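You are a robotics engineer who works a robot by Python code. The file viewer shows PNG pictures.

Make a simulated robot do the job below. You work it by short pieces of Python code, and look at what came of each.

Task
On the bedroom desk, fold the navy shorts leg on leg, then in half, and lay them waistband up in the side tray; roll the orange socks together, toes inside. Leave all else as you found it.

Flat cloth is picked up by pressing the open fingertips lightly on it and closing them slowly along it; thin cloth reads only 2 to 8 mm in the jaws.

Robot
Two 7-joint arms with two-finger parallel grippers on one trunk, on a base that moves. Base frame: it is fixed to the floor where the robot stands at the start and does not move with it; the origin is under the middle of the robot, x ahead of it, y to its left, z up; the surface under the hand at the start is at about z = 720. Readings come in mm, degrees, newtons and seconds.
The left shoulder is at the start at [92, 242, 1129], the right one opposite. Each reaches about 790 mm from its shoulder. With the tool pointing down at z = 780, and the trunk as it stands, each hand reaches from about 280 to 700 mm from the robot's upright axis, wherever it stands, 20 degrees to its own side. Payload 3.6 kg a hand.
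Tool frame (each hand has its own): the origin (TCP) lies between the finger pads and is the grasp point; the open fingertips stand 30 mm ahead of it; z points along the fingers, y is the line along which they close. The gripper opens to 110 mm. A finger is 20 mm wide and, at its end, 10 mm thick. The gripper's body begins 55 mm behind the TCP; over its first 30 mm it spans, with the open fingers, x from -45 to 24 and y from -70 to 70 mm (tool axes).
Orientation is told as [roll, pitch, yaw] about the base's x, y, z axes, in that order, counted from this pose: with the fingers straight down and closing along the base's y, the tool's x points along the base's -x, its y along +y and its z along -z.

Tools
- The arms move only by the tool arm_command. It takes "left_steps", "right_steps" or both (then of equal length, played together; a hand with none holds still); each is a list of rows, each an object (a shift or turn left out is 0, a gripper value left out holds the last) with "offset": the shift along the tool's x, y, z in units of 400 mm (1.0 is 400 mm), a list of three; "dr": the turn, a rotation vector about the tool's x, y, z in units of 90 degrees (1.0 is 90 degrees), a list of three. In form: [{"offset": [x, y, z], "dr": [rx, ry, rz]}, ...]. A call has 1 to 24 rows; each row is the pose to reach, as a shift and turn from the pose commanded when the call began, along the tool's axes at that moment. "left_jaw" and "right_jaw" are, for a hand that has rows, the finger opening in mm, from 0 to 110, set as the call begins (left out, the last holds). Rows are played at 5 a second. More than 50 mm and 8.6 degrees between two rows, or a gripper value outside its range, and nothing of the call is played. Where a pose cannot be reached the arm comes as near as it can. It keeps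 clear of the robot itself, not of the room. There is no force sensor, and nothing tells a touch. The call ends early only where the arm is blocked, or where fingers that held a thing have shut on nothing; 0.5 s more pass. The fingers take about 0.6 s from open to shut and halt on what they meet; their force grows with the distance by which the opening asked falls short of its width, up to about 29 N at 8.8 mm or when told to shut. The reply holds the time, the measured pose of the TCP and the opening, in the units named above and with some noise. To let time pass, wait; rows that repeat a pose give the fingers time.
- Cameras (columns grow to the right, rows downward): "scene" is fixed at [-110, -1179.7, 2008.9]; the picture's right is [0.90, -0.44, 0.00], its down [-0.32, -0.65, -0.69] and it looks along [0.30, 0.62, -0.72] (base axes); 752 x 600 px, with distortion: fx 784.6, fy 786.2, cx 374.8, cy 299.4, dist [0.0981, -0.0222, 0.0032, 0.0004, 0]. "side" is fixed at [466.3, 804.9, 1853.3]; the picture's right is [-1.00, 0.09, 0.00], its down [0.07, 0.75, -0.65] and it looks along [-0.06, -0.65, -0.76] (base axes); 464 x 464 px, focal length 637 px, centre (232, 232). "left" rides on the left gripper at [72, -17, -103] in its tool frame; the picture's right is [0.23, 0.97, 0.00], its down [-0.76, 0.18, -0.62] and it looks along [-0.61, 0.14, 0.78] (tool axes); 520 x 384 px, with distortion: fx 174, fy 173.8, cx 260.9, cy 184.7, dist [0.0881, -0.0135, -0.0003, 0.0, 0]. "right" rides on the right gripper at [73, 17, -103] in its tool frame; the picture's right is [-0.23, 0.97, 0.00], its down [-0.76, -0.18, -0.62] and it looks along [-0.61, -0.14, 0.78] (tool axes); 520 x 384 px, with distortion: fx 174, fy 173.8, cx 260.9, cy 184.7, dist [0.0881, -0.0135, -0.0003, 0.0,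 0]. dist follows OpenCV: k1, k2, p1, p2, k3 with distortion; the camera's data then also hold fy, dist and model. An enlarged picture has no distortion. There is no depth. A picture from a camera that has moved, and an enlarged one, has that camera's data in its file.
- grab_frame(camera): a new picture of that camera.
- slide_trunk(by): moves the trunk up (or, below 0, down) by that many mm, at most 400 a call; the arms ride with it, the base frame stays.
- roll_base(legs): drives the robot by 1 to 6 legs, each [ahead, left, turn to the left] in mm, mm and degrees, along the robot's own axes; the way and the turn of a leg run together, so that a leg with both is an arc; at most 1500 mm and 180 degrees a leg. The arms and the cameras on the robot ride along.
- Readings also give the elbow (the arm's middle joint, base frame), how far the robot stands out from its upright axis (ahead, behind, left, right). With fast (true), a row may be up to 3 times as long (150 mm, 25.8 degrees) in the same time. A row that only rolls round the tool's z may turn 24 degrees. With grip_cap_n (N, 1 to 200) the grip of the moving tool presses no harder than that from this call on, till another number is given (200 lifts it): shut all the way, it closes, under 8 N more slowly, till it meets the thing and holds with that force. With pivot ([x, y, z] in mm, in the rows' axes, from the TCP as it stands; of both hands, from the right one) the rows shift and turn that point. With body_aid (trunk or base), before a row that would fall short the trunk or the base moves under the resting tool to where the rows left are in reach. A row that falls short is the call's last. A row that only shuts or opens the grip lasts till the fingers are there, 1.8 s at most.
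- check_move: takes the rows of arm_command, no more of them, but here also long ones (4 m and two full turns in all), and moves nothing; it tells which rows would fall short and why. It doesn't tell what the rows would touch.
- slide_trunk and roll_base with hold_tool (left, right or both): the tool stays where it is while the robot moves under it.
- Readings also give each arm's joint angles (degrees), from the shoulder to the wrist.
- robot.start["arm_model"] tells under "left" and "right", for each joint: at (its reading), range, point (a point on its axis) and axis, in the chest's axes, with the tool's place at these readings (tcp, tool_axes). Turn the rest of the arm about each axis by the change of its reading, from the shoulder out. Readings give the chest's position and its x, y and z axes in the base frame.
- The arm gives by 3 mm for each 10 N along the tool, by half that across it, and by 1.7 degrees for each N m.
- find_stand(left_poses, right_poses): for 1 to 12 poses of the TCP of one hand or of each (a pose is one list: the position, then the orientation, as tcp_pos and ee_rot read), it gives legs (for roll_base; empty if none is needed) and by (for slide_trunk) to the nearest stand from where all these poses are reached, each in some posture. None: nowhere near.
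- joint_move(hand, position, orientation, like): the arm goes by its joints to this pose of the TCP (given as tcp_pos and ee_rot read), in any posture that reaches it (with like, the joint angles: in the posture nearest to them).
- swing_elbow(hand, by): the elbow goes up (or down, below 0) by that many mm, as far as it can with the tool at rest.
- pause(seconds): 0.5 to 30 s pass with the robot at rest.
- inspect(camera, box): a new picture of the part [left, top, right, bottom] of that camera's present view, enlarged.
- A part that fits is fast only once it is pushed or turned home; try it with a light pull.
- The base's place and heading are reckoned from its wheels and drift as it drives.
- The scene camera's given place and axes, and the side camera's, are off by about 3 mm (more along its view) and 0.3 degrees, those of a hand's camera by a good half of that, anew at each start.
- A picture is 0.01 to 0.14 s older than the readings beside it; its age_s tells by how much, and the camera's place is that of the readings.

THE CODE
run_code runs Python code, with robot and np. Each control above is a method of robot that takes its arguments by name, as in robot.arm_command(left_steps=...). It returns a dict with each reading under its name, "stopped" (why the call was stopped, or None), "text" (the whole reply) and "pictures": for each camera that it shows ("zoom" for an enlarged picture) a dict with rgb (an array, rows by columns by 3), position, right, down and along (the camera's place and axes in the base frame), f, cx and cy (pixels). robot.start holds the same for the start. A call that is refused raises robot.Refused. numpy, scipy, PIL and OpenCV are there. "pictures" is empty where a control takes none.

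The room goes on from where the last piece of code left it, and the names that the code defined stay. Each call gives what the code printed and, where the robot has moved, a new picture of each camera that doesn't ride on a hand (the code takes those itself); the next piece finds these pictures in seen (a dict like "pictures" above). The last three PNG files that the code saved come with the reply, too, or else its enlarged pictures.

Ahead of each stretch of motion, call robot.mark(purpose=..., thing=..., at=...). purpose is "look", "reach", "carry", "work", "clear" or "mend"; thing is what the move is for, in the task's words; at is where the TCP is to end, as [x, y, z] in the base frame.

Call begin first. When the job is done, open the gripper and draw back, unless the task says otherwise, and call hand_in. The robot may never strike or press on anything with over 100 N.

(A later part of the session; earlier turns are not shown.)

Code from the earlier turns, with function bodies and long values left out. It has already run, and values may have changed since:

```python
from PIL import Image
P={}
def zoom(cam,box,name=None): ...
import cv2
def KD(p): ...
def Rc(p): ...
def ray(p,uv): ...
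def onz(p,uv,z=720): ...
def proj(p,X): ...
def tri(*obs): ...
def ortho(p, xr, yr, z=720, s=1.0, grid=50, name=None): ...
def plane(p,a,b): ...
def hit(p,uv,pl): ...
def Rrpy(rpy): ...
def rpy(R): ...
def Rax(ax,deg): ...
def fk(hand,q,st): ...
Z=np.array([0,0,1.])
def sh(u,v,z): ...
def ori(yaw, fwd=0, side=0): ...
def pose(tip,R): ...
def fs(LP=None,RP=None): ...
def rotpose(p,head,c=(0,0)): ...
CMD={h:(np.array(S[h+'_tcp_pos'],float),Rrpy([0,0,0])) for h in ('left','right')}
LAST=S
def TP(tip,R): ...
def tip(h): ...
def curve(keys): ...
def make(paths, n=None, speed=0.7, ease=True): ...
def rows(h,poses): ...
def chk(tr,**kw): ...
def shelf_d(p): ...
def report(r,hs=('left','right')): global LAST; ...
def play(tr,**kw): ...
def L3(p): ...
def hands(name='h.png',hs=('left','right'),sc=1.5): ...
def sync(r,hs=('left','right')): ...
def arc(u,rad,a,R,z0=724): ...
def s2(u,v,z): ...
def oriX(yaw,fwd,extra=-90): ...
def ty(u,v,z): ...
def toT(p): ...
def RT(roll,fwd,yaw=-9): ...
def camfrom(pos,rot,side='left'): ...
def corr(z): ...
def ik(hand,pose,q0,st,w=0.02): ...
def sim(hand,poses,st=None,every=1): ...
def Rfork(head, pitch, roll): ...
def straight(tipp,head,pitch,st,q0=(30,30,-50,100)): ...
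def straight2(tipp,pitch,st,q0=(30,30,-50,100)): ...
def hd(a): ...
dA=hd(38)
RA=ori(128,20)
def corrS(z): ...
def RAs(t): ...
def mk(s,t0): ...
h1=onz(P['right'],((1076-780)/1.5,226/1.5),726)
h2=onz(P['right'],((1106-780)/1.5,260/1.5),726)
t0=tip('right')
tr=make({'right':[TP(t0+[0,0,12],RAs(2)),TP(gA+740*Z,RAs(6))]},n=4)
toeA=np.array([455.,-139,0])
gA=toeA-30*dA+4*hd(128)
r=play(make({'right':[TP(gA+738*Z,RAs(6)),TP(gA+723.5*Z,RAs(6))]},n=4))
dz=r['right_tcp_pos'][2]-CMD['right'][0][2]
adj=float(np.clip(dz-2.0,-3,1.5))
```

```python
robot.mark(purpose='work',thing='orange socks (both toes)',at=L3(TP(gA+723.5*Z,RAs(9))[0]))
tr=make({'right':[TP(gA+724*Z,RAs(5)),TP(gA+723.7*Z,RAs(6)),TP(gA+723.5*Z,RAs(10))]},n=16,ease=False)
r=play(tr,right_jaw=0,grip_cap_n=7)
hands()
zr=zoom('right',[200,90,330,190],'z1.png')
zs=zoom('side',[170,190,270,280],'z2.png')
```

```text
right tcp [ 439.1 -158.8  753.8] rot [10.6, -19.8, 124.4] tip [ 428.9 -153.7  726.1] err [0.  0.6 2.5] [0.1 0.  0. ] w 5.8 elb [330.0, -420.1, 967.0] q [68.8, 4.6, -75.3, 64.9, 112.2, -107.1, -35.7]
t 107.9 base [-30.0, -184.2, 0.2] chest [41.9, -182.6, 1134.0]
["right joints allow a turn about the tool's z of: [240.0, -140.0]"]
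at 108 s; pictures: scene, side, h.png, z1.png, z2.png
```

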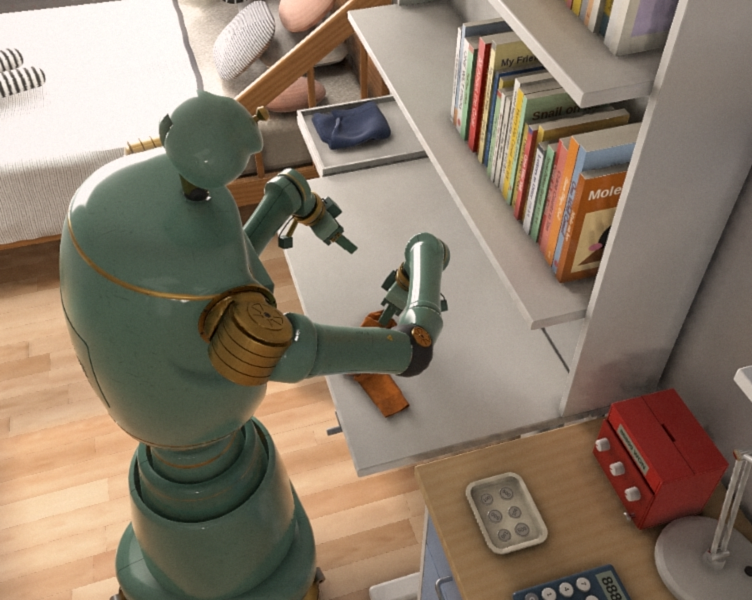

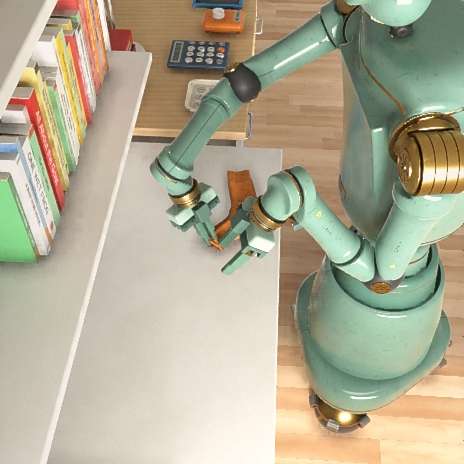

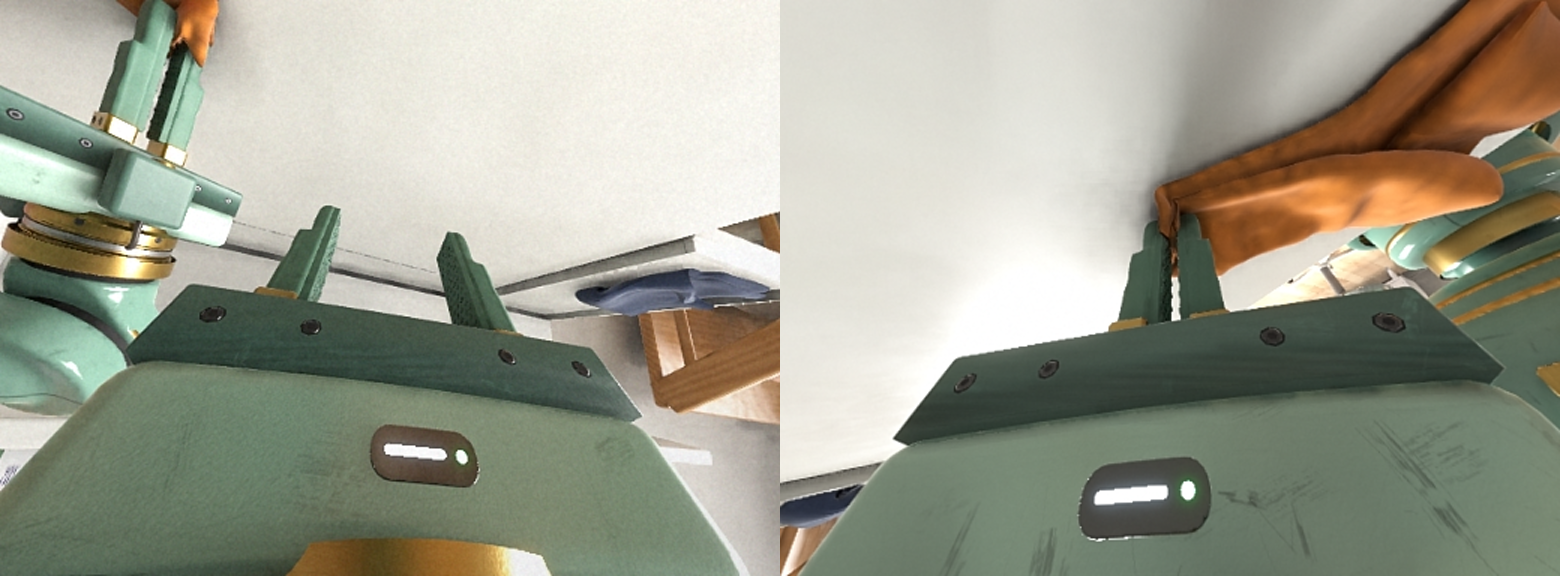

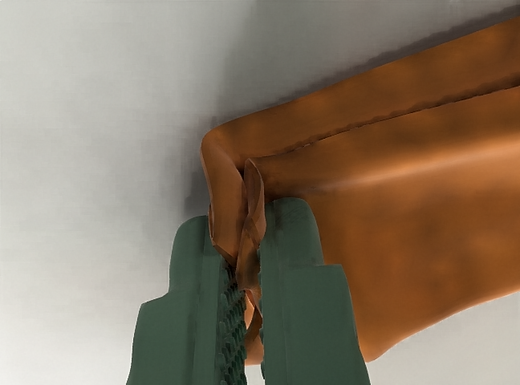

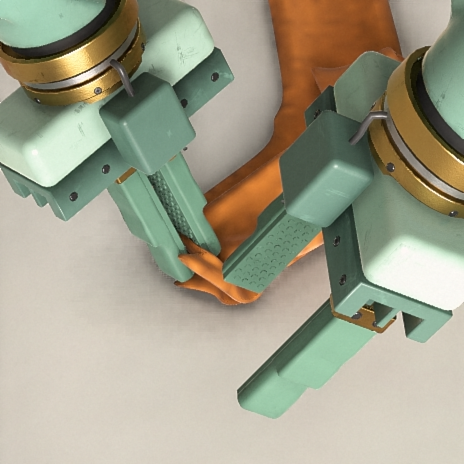

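```python
for tp in ((410,-70,1010),(410,-100,1010),(420,-60,1010),(400,-110,1010),(420,-90,1000)):
    for pt in (0,5,10):
        print(tp,pt,straight2(np.array(tp,float),pt,LAST))
```

```text
(410, -70, 1010) 0 (array([ 31.3,  70.8, -42.3, 138.2]), -58.1, array([ 120.,  348., 1024.]), -117.7, 0.0)
(410, -70, 1010) 5 (array([ 17.7,  63.6, -30.9, 138.2]), -55.1, array([100., 332., 982.]), -124.5, 0.0)
(410, -70, 1010) 10 (array([  9. ,  55.1, -24.5, 138.2]), -51.1, array([ 77., 308., 941.]), -132.3, 0.0)
(410, -100, 1010) 0 (array([ 46.4,  67.5, -57.2, 136.2]), -62.5, array([ 153.,  339., 1023.]), -116.9, 0.0)
(410, -100, 1010) 5 (array([ 30.6,  61.9, -43.6, 136.2]), -59.6, array([132., 325., 982.]), -123.6, 0.0)
(410, -100, 1010) 10 (array([ 19.2,  54.5, -34.7, 136.2]), -55.7, array([108., 304., 941.]), -131.3, 0.0)
(420, -60, 1010) 0 (array([ 29.4,  70.9, -39.6, 137.1]), -56.3, array([ 117.,  348., 1023.]), -117.3, 0.0)
(420, -60, 1010) 5 (array([ 16.7,  63.6, -28.8, 137.1]), -53.3, array([ 98., 333., 982.]), -124.0, 0.0)
(420, -60, 1010) 10 (array([  8.6,  54.9, -22.7, 137.1]), -49.4, array([ 76., 308., 941.]), -131.8, 0.0)
(400, -110, 1010) 0 (array([ 48.5,  67. , -60. , 137. ]), -64.4, array([ 157.,  337., 1023.]), -117.2, 0.0)
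(400, -110, 1010) 5 (array([ 32.3,  61.7, -46.2, 137. ]), -61.5, array([137., 324., 982.]), -124.0, 0.0)
(400, -110, 1010) 10 (array([ 20.3,  54.5, -37. , 137. ]), -57.6, array([112., 303., 941.]), -131.7, 0.0)
(420, -90, 1000) 0 (array([ 41. ,  66.9, -52.7, 134.7]), -60.1, array([ 145.,  338., 1014.]), -118.7, 0.0)
(420, -90, 1000) 5 (array([ 26.3,  60.7, -40.1, 134.7]), -56.9, array([123., 322., 973.]), -125.6, 0.0)
(420, -90, 1000) 10 (array([ 15.8,  52.7, -31.8, 134.7]), -52.8, array([ 98., 298., 932.]), -133.5, 0.0)
at 108 s; pictures: none, as the robot has not moved
```

```python
q4,head,el,ro,_=straight2(np.array([415.,-90,1005]),5,LAST); print(q4,head,ro)
sm=ro+360
qF=np.r_[q4,sm/2,0,sm/2]
pts,tF,RF=fk('left',qF,LAST); print(tF,rpy(RF),RF.round(3))
q0=np.array(LAST['left_joint angles'])
for s in np.linspace(0,1,9):
    pts,t,R=fk('left',q0+(qF-q0)*s,LAST); print(round(s,2),(t+30*R[:,2]).round(),'cam',(t+R@[85,-20,-118]).round(),'wr',pts[5].round(),'el',pts[3].round())
print(fk('right',LAST['right_joint angles'],LAST)[0][3:].round())
```

```text
[ 26.4  61.7 -39.8 135.8] -57.5 -124.8
[ 399.20281345  -64.53380144 1002.46911521] [-179.08035126   85.00303094  -56.58381865] [[-0.048 -0.843  0.535]
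 [ 0.073 -0.537 -0.84 ]
 [ 0.996 -0.001  0.087]]
0.0 [407.   2. 850.] cam [253. -20. 923.] wr [ 282.   -0. 1031.] el [ 88.  39. 819.]
0.12 [420. -62. 865.] cam [261. -48. 928.] wr [2.840e+02 1.000e+00 1.026e+03] el [ 98.  81. 820.]
0.25 [ 408. -117.  884.] cam [254. -70. 943.] wr [ 287.    5. 1021.] el [107. 123. 827.]
0.38 [ 382. -155.  906.] cam [241. -80. 968.] wr [ 289.   12. 1014.] el [115. 164. 840.]
0.5 [ 356. -174.  931.] cam [ 234.  -75. 1001.] wr [ 292.   22. 1007.] el [121. 202. 858.]
0.62 [ 342. -176.  959.] cam [ 241.  -59. 1035.] wr [ 294.   35. 1000.] el [125. 239. 882.]
0.75 [ 347. -162.  984.] cam [ 266.  -32. 1063.] wr [296.  52. 993.] el [127. 272. 910.]
0.88 [ 373. -134. 1002.] cam [ 306.    4. 1079.] wr [297.  72. 989.] el [126. 301. 942.]
1.0 [ 415.  -90. 1005.] cam [ 349.   52. 1077.] wr [298.  95. 986.] el [122. 325. 977.]
[[ 330. -420.  968.]
 [ 399. -356.  945.]
 [ 504. -191.  930.]
 [ 485. -182.  880.]]
at 108 s; pictures: none, as the robot has not moved
```

```python
RH=ori(124,24)
trO=make({'right':[TP(gA+[-6,-8,765],RAs(5)),TP([410,-195,870],RA),TP([412,-245,980],ori(126,22)),TP([425,-275,1040],RH)]},n=14)
trO['right']=[TP(gA+727*Z,RAs(10))]+trO['right']
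c=chk(trO)
if 'every row is in reach' in c['text']:
    robot.mark(purpose='carry',thing='orange socks',at=L3(trO['right'][-1][0]))
    r=play(trO,right_jaw=0,grip_cap_n=20)
    hands()
    zs=zoom('side',[130,60,290,240],'z1.png')
    zc=zoom('scene',[330,220,500,430],'z2.png')
```

```text
every row is in reach
right tcp [ 432.  -284.8 1067.9] rot [0.0, -24.1, 124.1] tip [ 425.1 -274.7 1040.5] err [0.2 0.3 0.5] [0.1 0.1 0.1] w 5.8 elb [335.1, -580.0, 1138.1] q [101.1, 35.1, -68.8, 99.3, 154.8, -120.1, -13.1]
t 111.6 base [-30.0, -184.2, 0.2] chest [42.8, -182.6, 1133.6]
["right joints allow a turn about the tool's z of: [210.0, -180.0]"]
at 113 s; pictures: scene, side, h.png, z1.png, z2.png
```

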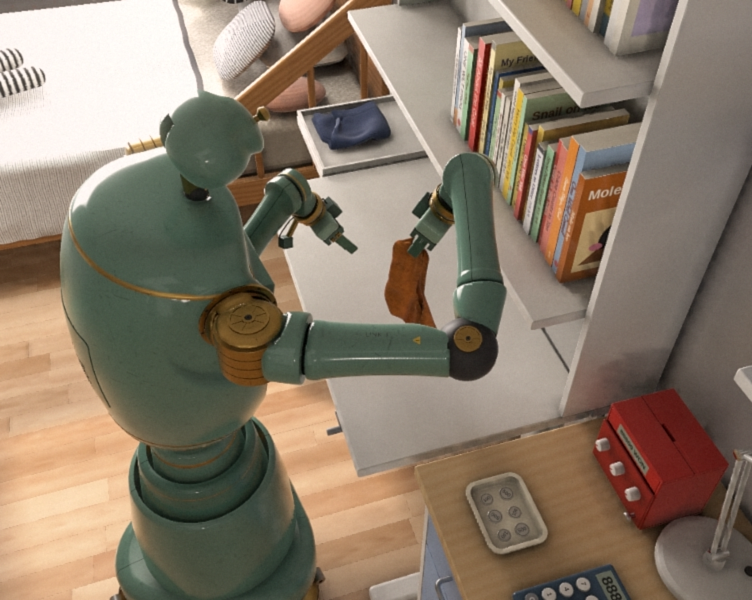

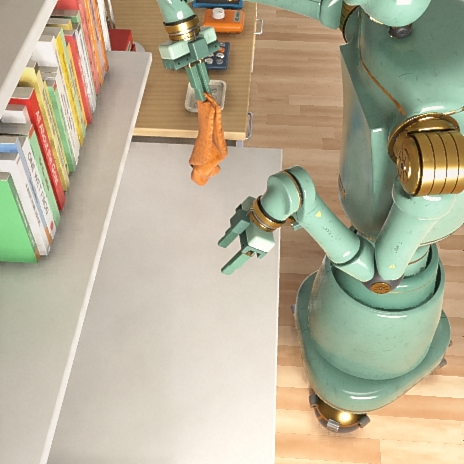

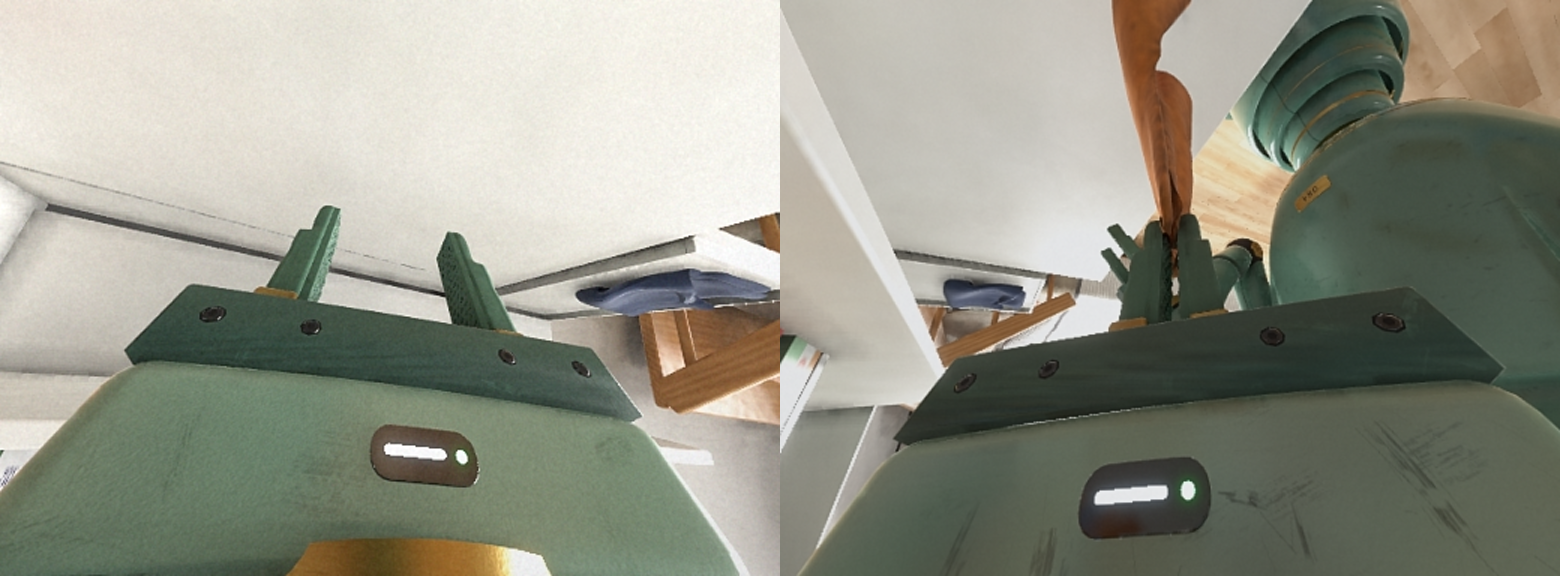

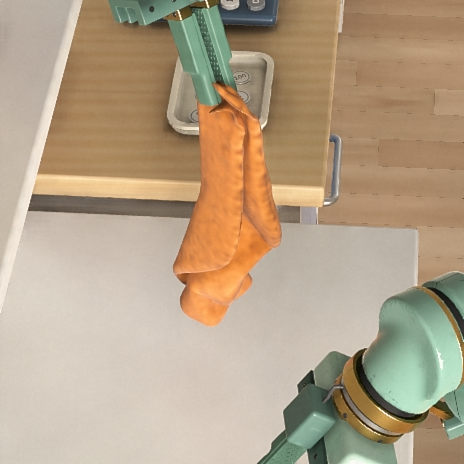

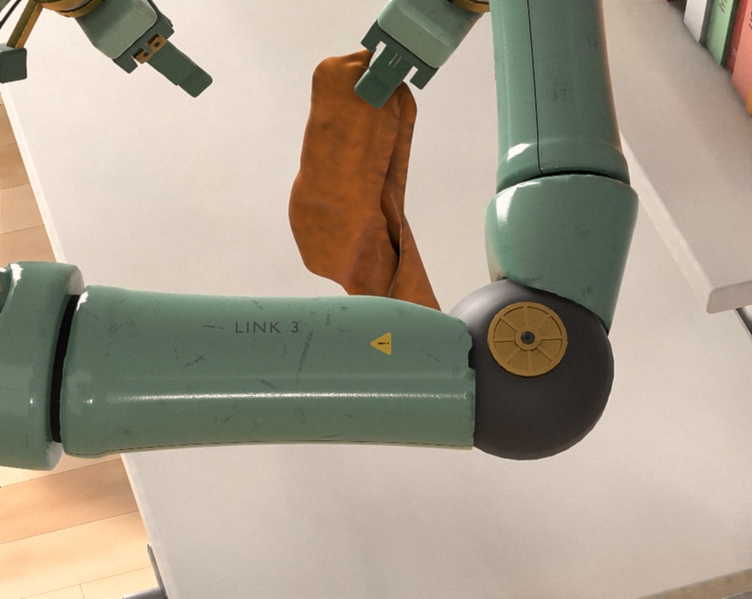

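```python
qF=np.r_[q4,sm/2,2,sm/2]
pts,tF,RF=fk('left',qF,LAST)
robot.mark(purpose='reach',thing='orange socks (toes)',at=L3(tF))
try:
    r=robot.joint_move(hand='left',position=L3(tF),orientation=[float(x) for x in rpy(RF)],like=[float(x) for x in qF])
    sync(r,('left',)); report(r); print(r['text'][-250:])
except robot.Refused as e: print('refused',e)
hands()
zs=zoom('side',[130,60,290,240],'z1.png')
```

```text
left tcp [ 403.6  -61.5 1004.3] rot [168.5, 84.1, -67.4] tip [ 420.4  -86.2 1007.3] err [0. 0. 0.] [0. 0. 0.] w 60.2 elb [122.0, 326.1, 977.0] q [26.2, 61.9, -39.7, 136.2, 119.5, 2.5, 115.4]
right tcp [ 432.  -284.6 1067.6] rot [0.0, -24.1, 124.1] tip [ 425.1 -274.5 1040.2] err [0.2 0.5 0.2] [0.1 0.1 0.1] w 5.8 elb [335.1, -579.0, 1135.2] q [100.4, 34.9, -67.8, 99.3, 154.8, -121.1, -12.2]
t 116.8 base [-30.0, -184.2, 0.2] chest [42.9, -182.5, 1133.4]
2]
trunk travel left (down, up): [-247.0, 516.0]
robot x, y, heading: [-30.0, -184.2, 0.2]
stands out: [560.0, 300.0, 580.0, 470.0]
chest position: [42.9, -182.5, 1133.4]
chest axes: [[0.9798, 0.0047, -0.2], [-0.0048, 1.0, 0.0], [0.2, 0.001, 0.9798]]
at 117 s; pictures: scene, side, h.png, z1.png
```

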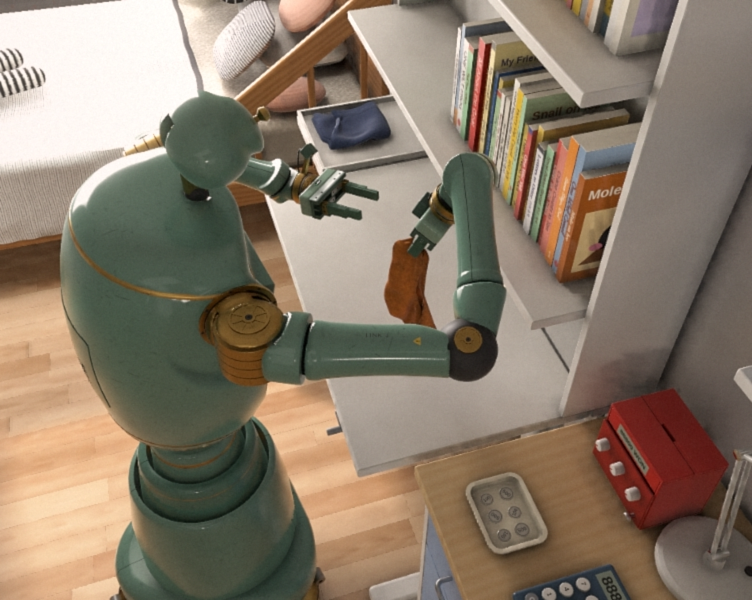

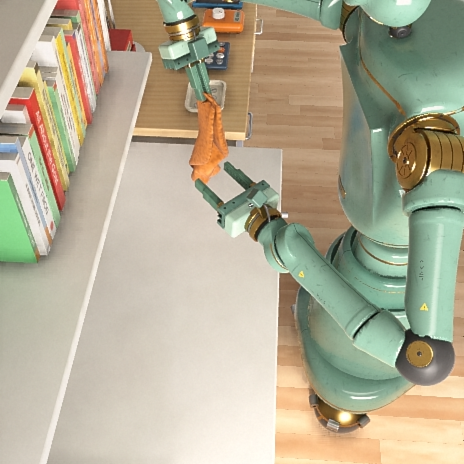

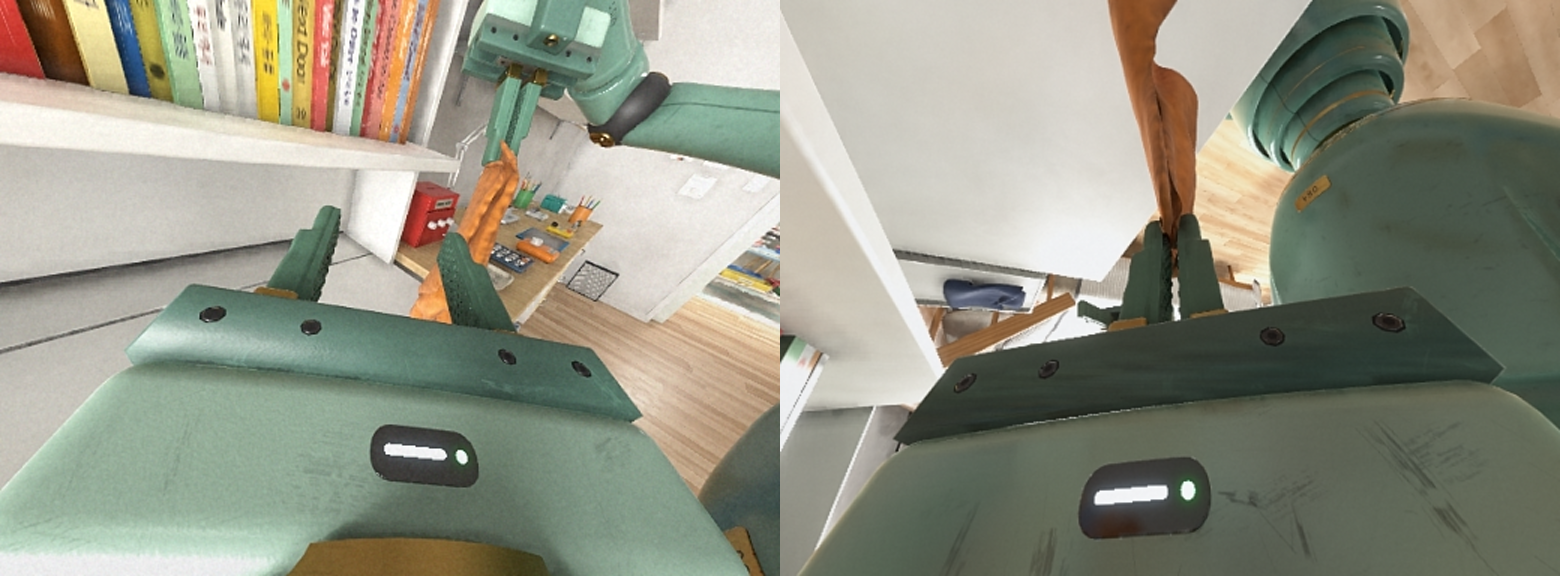

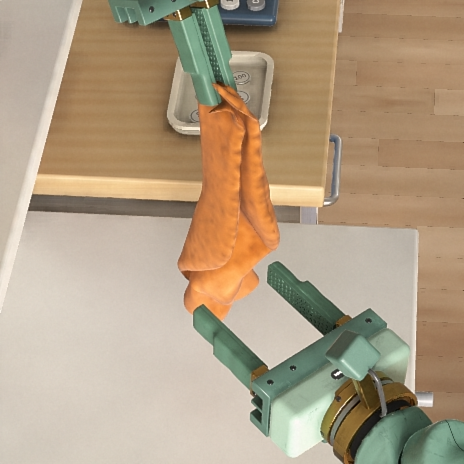

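```python
for tot in (360,480,540,570):
    n=24
    rr=robot.check_move(left_steps=[{'offset':[0,0,0],'dr':[0,0,float(tot*(i+1)/n/90)]} for i in range(n)]); print(tot,rr['text'][:400])
Fp,FR=CMD['left']; F=tip('left'); fz=FR[:,2]; fh=fz*[1,1,0]/np.linalg.norm(fz[:2]); psi=np.degrees(np.arctan2(fz[1],fz[0])); print(F,psi)
RH=ori(psi+180,27)
pre=F+62*fh+26*Z
trP=make({'right':[TP(pre+[-5,-40,6],RH),TP(pre,RH)]},n=8)
c=chk({'right':trP['right']+[TP(F-8*fh+19*Z,RH)]})
```

```text
360 every row is in reach
Traceback (most recent call last):
  File "code60", line 4, in <module>
    rr=robot.check_move(left_steps=[{'offset':[0,0,0],'dr':[0,0,float(tot*(i+1)/n/90)]} for i in range(n)]); print(tot,rr['text'][:400])
Refused: 4.666666666666667 is not a number from -4.44444 to 4.44444
at 117 s; pictures: scene, side
```

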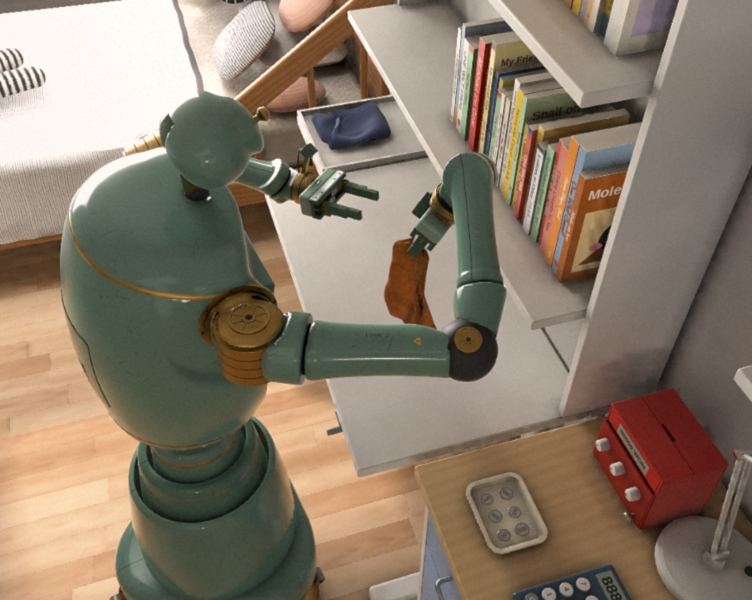

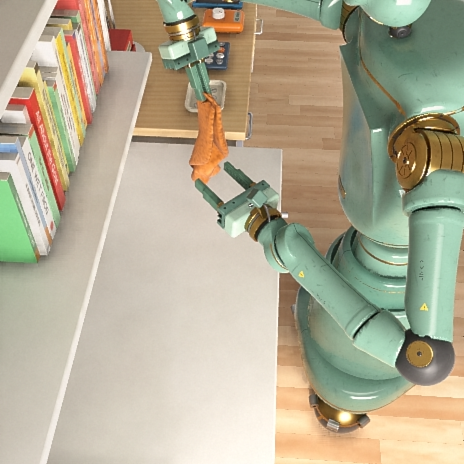

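```python
for tot in (480,540,570):
    n=24
    rr=robot.check_move(left_steps=[{'offset':[0,0,0],'dr':[0,0,float(((tot*(i+1)/n+180)%360-180)/90)]} for i in range(n)]); print(tot,rr['text'][:400])
Fp,FR=CMD['left']; F=tip('left'); fz=FR[:,2]; fh=fz*[1,1,0]/np.linalg.norm(fz[:2]); psi=np.degrees(np.arctan2(fz[1],fz[0])); print(F,psi)
RH=ori(psi+180,27)
pre=F+62*fh+26*Z
trP=make({'right':[TP(pre+[-3,-45,5],RH),TP(pre,RH)]},n=8)
c=chk({'right':trP['right']+[TP(F-8*fh+19*Z,RH)]})
if 'every row is in reach' in c['text']:
    robot.mark(purpose='carry',thing='orange socks (to the left hand)',at=L3(trP['right'][-1][0]))
    r=play(trP)
    hands()
    zs=zoom('side',[130,90,290,260],'z1.png')
    zc=zoom('scene',[310,140,480,350],'z2.png')
```

```text
480 left hand would fall short: row 9, 10, 11, 12, 13 (row 9: joint 5, 7 at its end (1 is at the shoulder); short by 2.0 mm and 78.0 degrees; another posture of the arm reaches the last pose; with body_aid the robot looks for a place from which the rows are in reach)
540 left hand would fall short: row 8, 9, 10, 11, 12, 24 (row 8: joint 5, 7 at its end (1 is at the shoulder); short by 3.0 mm and 78.0 degrees; another posture of the arm reaches the last pose; with body_aid the robot looks for a place from which the rows are in reach)
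570 left hand would fall short: row 8, 9, 10, 11, 23, 24 (row 8: joint 5, 7 at its end (1 is at the shoulder); short by 3.0 mm and 68.0 degrees; another posture of the arm reaches the last pose; with body_aid the robot looks for a place from which the rows are in reach)
[ 420.35932537  -86.19804293 1007.32186839] -55.84040220488098
every row is in reach
right tcp [ 462.4 -148.1 1060.4] rot [-0.1, -27.0, 124.2] tip [ 454.8 -136.8 1033.7] err [-0.4  0.7  0.3] [ 0.1 -0.1 -0. ] w 5.8 elb [375.0, -456.9, 1134.0] q [100.4, 11.3, -69.1, 78.6, 145.8, -115.8, -14.3]
t 119.3 base [-30.0, -184.2, 0.2] chest [42.9, -182.4, 1133.4]
["right joints allow a turn about the tool's z of: [210.0, -190.0]"]
at 121 s; pictures: scene, side, h.png, z1.png, z2.png
```

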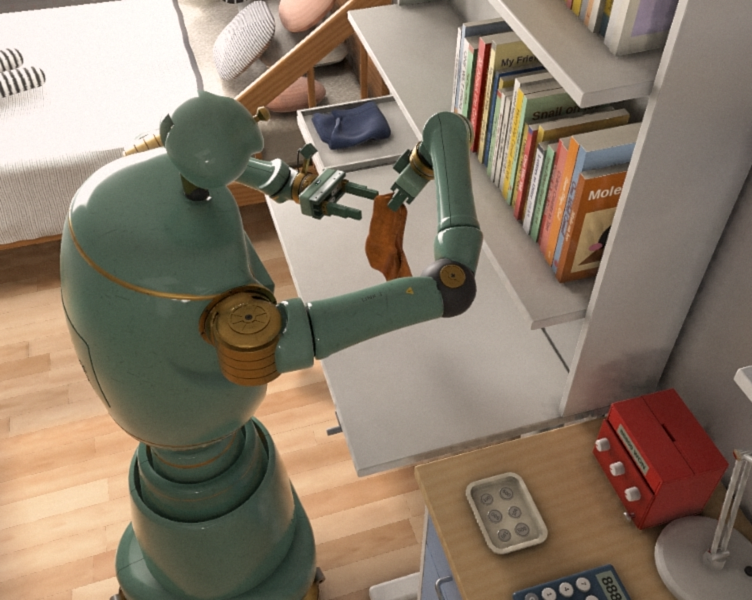

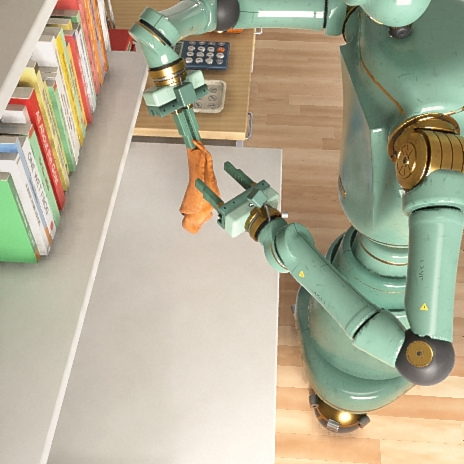

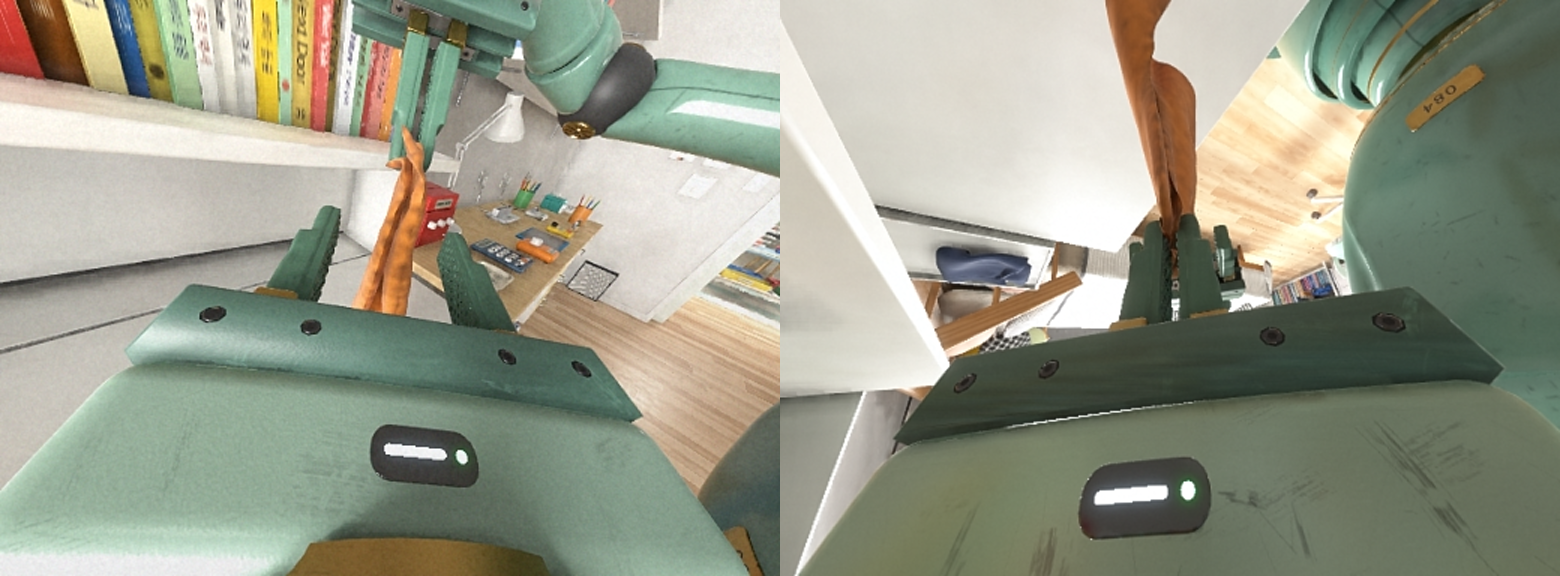

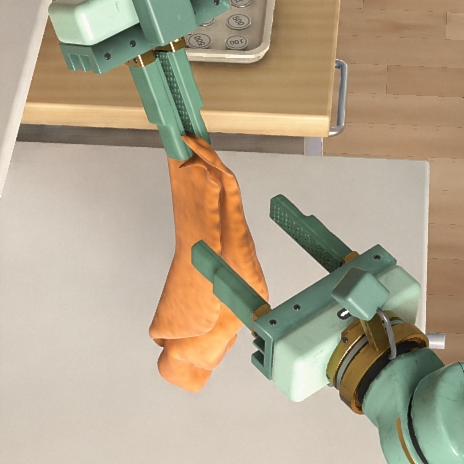

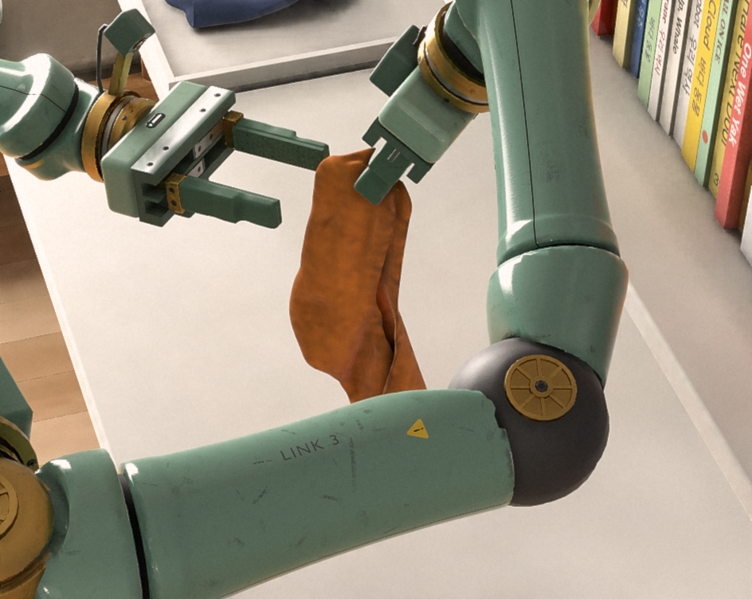

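```python
def planeview(p,org,e1,e2,r1,r2,s=2.5,grid=20,name=None):
    a=np.arange(r1[0],r1[1],1/s); b=np.arange(r2[1],r2[0],-1/s)
    A,B=np.meshgrid(a,b); X=org+A[...,None]*e1+B[...,None]*e2
    uv=proj(p,X).astype(np.float32); im=cv2.remap(np.ascontiguousarray(p['rgb']),uv[...,0],uv[...,1],cv2.INTER_CUBIC)
    ov=im.copy()
    for x in range(int(np.ceil(r1[0]/grid)*grid),int(r1[1])+1,grid): c=int((x-r1[0])*s); cv2.line(ov,(c,0),(c,im.shape[0]),(0,255,255),1)
    for y in range(int(np.ceil(r2[0]/grid)*grid),int(r2[1])+1,grid): c=int((r2[1]-y)*s); cv2.line(ov,(0,c),(im.shape[1],c),(0,255,255),1)
    im=cv2.addWeighted(im,0.75,ov,0.25,0)
    for x in range(int(np.ceil(r1[0]/grid)*grid),int(r1[1])+1,grid): cv2.putText(im,str(x),(int((x-r1[0])*s)+2,12),0,0.4,(255,0,0),1)
    for y in range(int(np.ceil(r2[0]/grid)*grid),int(r2[1])+1,grid): cv2.putText(im,str(y),(2,int((r2[1]-y)*s)-2),0,0.4,(255,0,0),1)
    if name: Image.fromarray(im).save(name)
    return im
# calibrate the fixed cameras on the left fingertips
fy=FR[:,1]
tipsL=[F+35*fy,F-35*fy]
print(proj(zc,np.array(tipsL)),proj(zs,np.array(tipsL)))
print(proj(zc,tip('right')+8*fy),proj(zs,tip('right')-8*fy), proj(P['left'],tip('right')),proj(P['left'],np.array(tipsL)))
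def shifted(z,obs,pred,X):
    c=dict(z); d=(np.array(pred)-np.array(obs)); dist=(np.asarray(X)-z['position'])@z['along']
    c['position']=np.array(z['position'])+(d[0]*z['right']+d[1]*z['down'])*dist/z['f']; return c
zc2=shifted(zc,(279,213),proj(zc,tipsL[0]),tipsL[0]); zs2=shifted(zs,(197,250),proj(zs,tipsL[1]),tipsL[1])
dC=zc2['position']-zc['position']; dS=zs2['position']-zs['position']; print(dC,dS)
a=planeview(zc2,F,fh,Z,(-60,180),(-300,80)); b=planeview(zs2,F,fh,Z,(-60,180),(-300,80))
Image.fromarray(np.hstack([a,b])).save('o.png')
```

```text
[[289.39364051 212.16230773]
 [339.72666055 157.96346652]] [[277.04309605 191.26006558]
 [198.8811923  236.48899698]]
[388.43505778 190.41673346] [174.27875134 145.22162811] [266.11690136 110.43573901] [[300.10648966 164.06209057]
 [220.58108135 147.63363995]]
[ 6.59646456 -2.75281454  0.39705056] [-1.96701006 -6.95440672  6.13325065]
at 121 s; pictures: o.png
```

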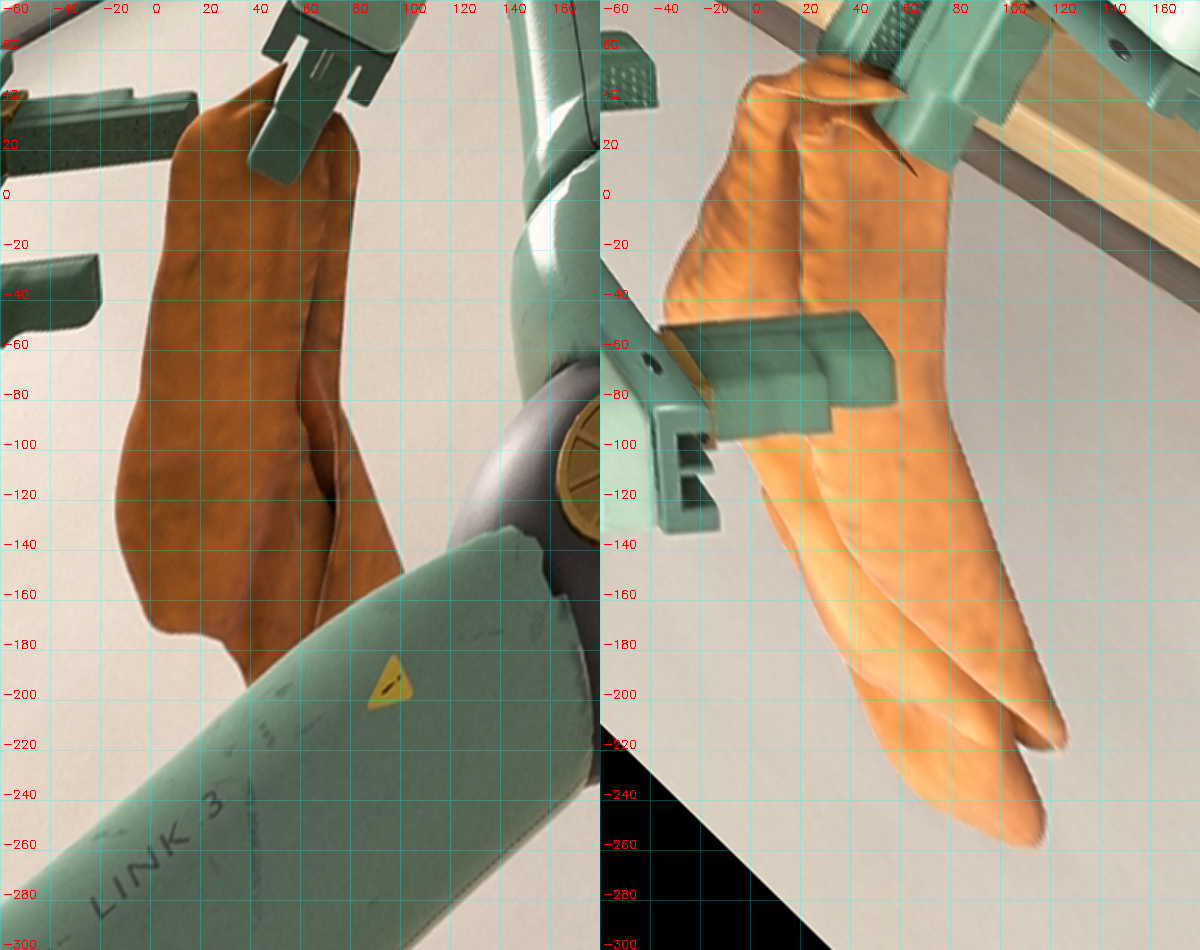

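```python
RH=ori(psi+180,24)
ins=F-1*fh+21*Z
trQ=make({'right':[TP(ins,RH)]},n=6)
c=chk(trQ)
if 'every row is in reach' in c['text']:
    robot.mark(purpose='carry',thing='orange socks (to the left hand)',at=L3(trQ['right'][-1][0]))
    r=play(trQ)
    hands()
    zs=zoom('side',[160,120,280,260],'z1.png')
    zc=zoom('scene',[310,140,430,300],'z2.png')
```

```text
every row is in reach
right tcp [ 425.8  -95.  1055.9] rot [0.0, -24.3, 124.1] tip [ 418.9  -84.8 1028.6] err [-0.8  0.5  0.2] [ 0.2  0.2 -0.1] w 5.8 elb [376.0, -418.9, 1140.0] q [101.8, 4.4, -71.5, 80.9, 141.2, -111.4, -8.4]
t 123.6 base [-30.0, -184.2, 0.2] chest [42.8, -182.2, 1133.4]
["right joints allow a turn about the tool's z of: [210.0, -200.0]"]
at 125 s; pictures: scene, side, h.png, z1.png, z2.png
```

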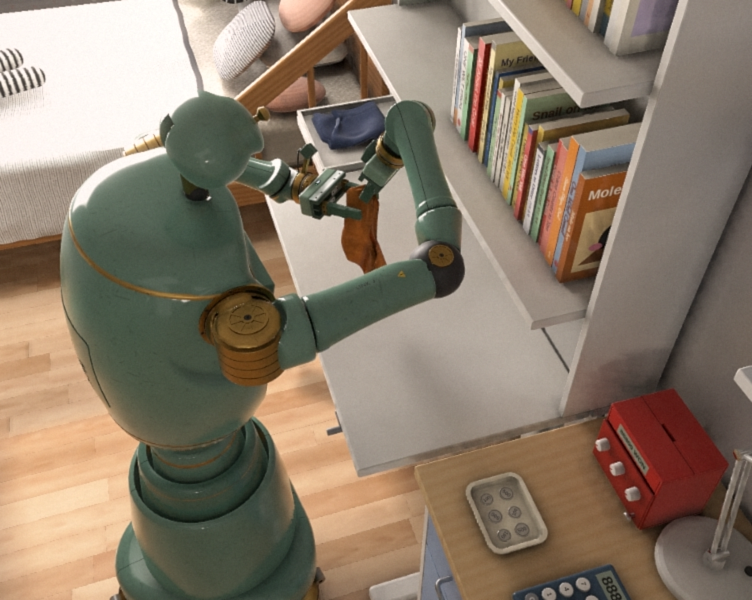

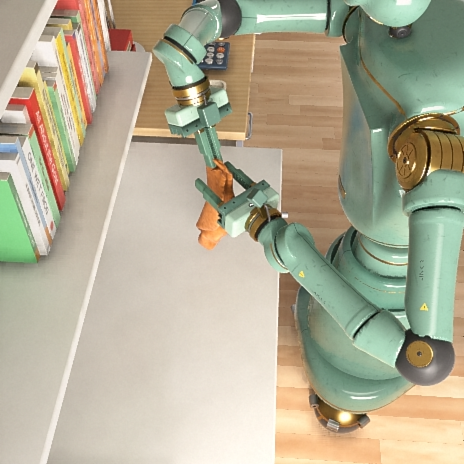

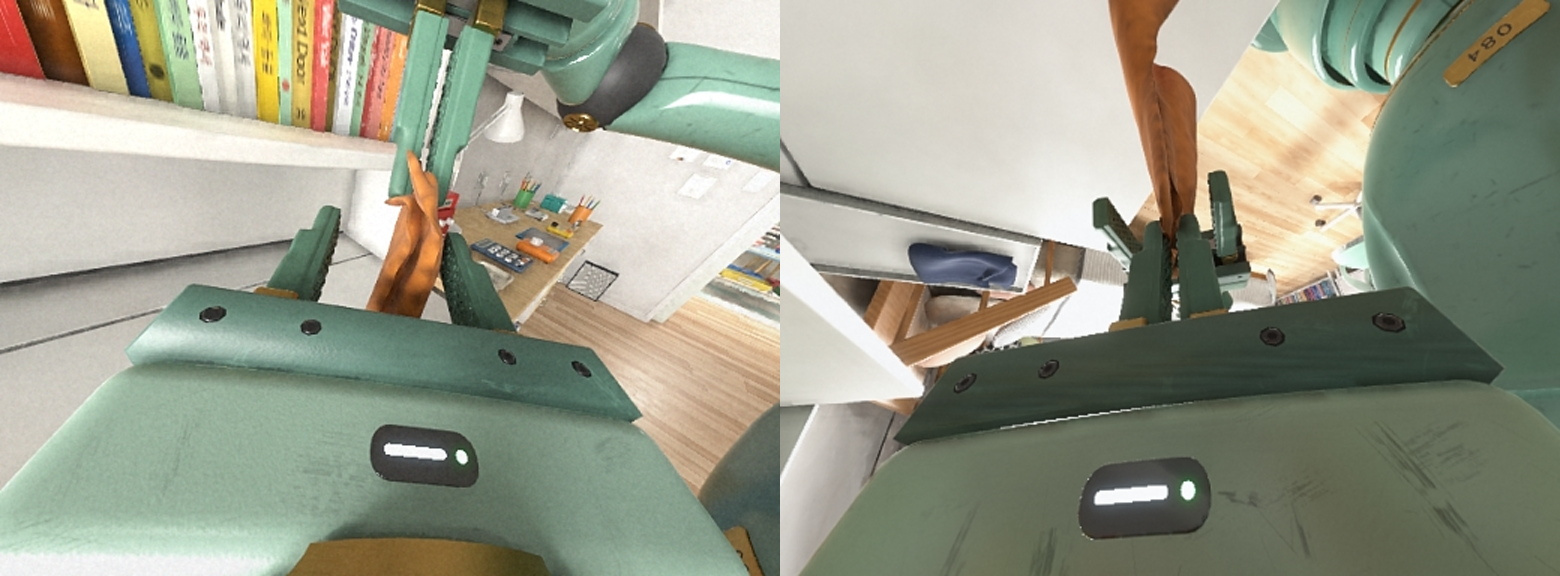

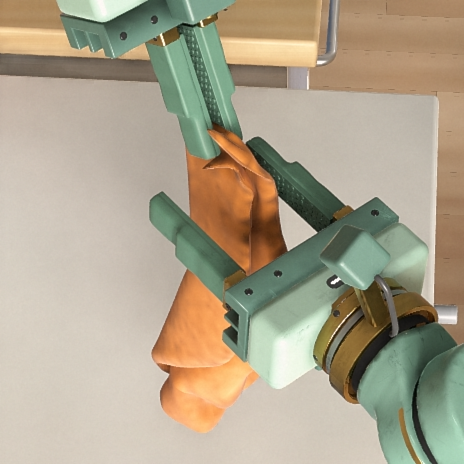

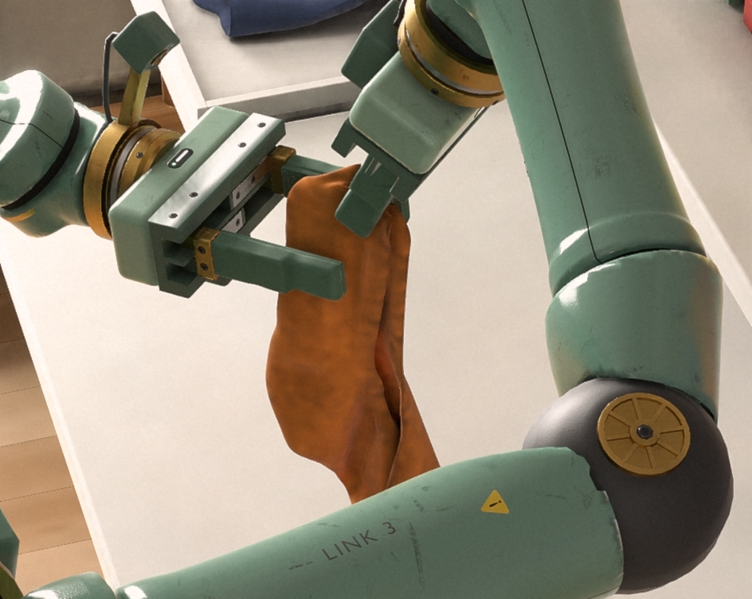

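```python
zr=zoom('right',[190,95,330,200],'z1.png'); zl=zoom('left',[200,80,340,190],'z2.png')
fx=FR[:,0]
pp=[F+s*35*fy+t*10*fx for s in (1,-1) for t in (1,-1)]
print(proj(zr,np.array(pp)).round())
Rp,RR_=np.array(LAST['right_tcp_pos']),Rrpy(LAST['right_ee_rot']); tR=Rp+30*RR_[:,2]
pp2=[tR+s*8*RR_[:,1]+t*10*RR_[:,0] for s in (1,-1) for t in (1,-1)]
print(proj(zl,np.array(pp2)).round())
print('own', proj(zr,np.array(pp2)).round(), proj(zl,np.array(pp)).round())
```

```text
[[404. 148.]
 [390.  80.]
 [118. 204.]
 [118. 138.]]
[[283. 194.]
 [303. 184.]
 [217. 178.]
 [227. 165.]]
own [[289. 170.]
 [306. 246.]
 [219. 185.]
 [241. 259.]] [[384. 257.]
 [354. 324.]
 [ 89. 194.]
 [ 81. 270.]]
at 126 s; pictures: z1.png, z2.png
```

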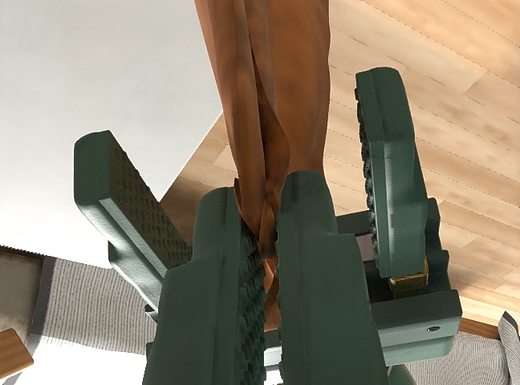

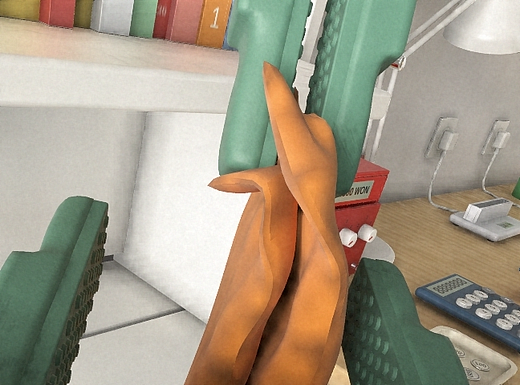

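```python
ins2=ins-6*fy-2*Z
trR=make({'right':[TP(ins2,RH)]},n=2); trR['right']+= [trR['right'][-1]]*2
trR['left']=[CMD['left']]*4
robot.mark(purpose='reach',thing='orange socks (toes)',at=L3(CMD['left'][0]))
r=play(trR,left_jaw=0,grip_cap_n=20)
hands()
zc=zoom('scene',[310,140,430,300],'z2.png')
```

```text
right tcp [ 430.7  -91.5 1054. ] rot [-0.2, -23.9, 124.2] tip [ 424.   -81.4 1026.6] err [-0.9  0.6  0.4] [ 0.  -0.2 -0. ] w 5.8 elb [376.0, -414.1, 1140.1] q [101.8, 3.5, -71.6, 79.3, 140.7, -111.7, -9.2]
left tcp [ 403.5  -61.6 1004.5] rot [166.6, 84.1, -69.3] tip [ 420.3  -86.3 1007.5] err [-0.1 -0.1  0.2] [-0.1  0.2 -0. ] w 17.9 elb [123.1, 325.9, 979.2] q [26.7, 62.1, -40.2, 136.2, 119.7, 2.7, 115.5]
t 127.4 base [-30.0, -184.2, 0.2] chest [42.7, -182.3, 1133.4]
["left joints allow a turn about the tool's z of: [310.0, -100.0]", "right joints allow a turn about the tool's z of: [210.0, -200.0]"]
at 128 s; pictures: scene, side, h.png, z2.png
```

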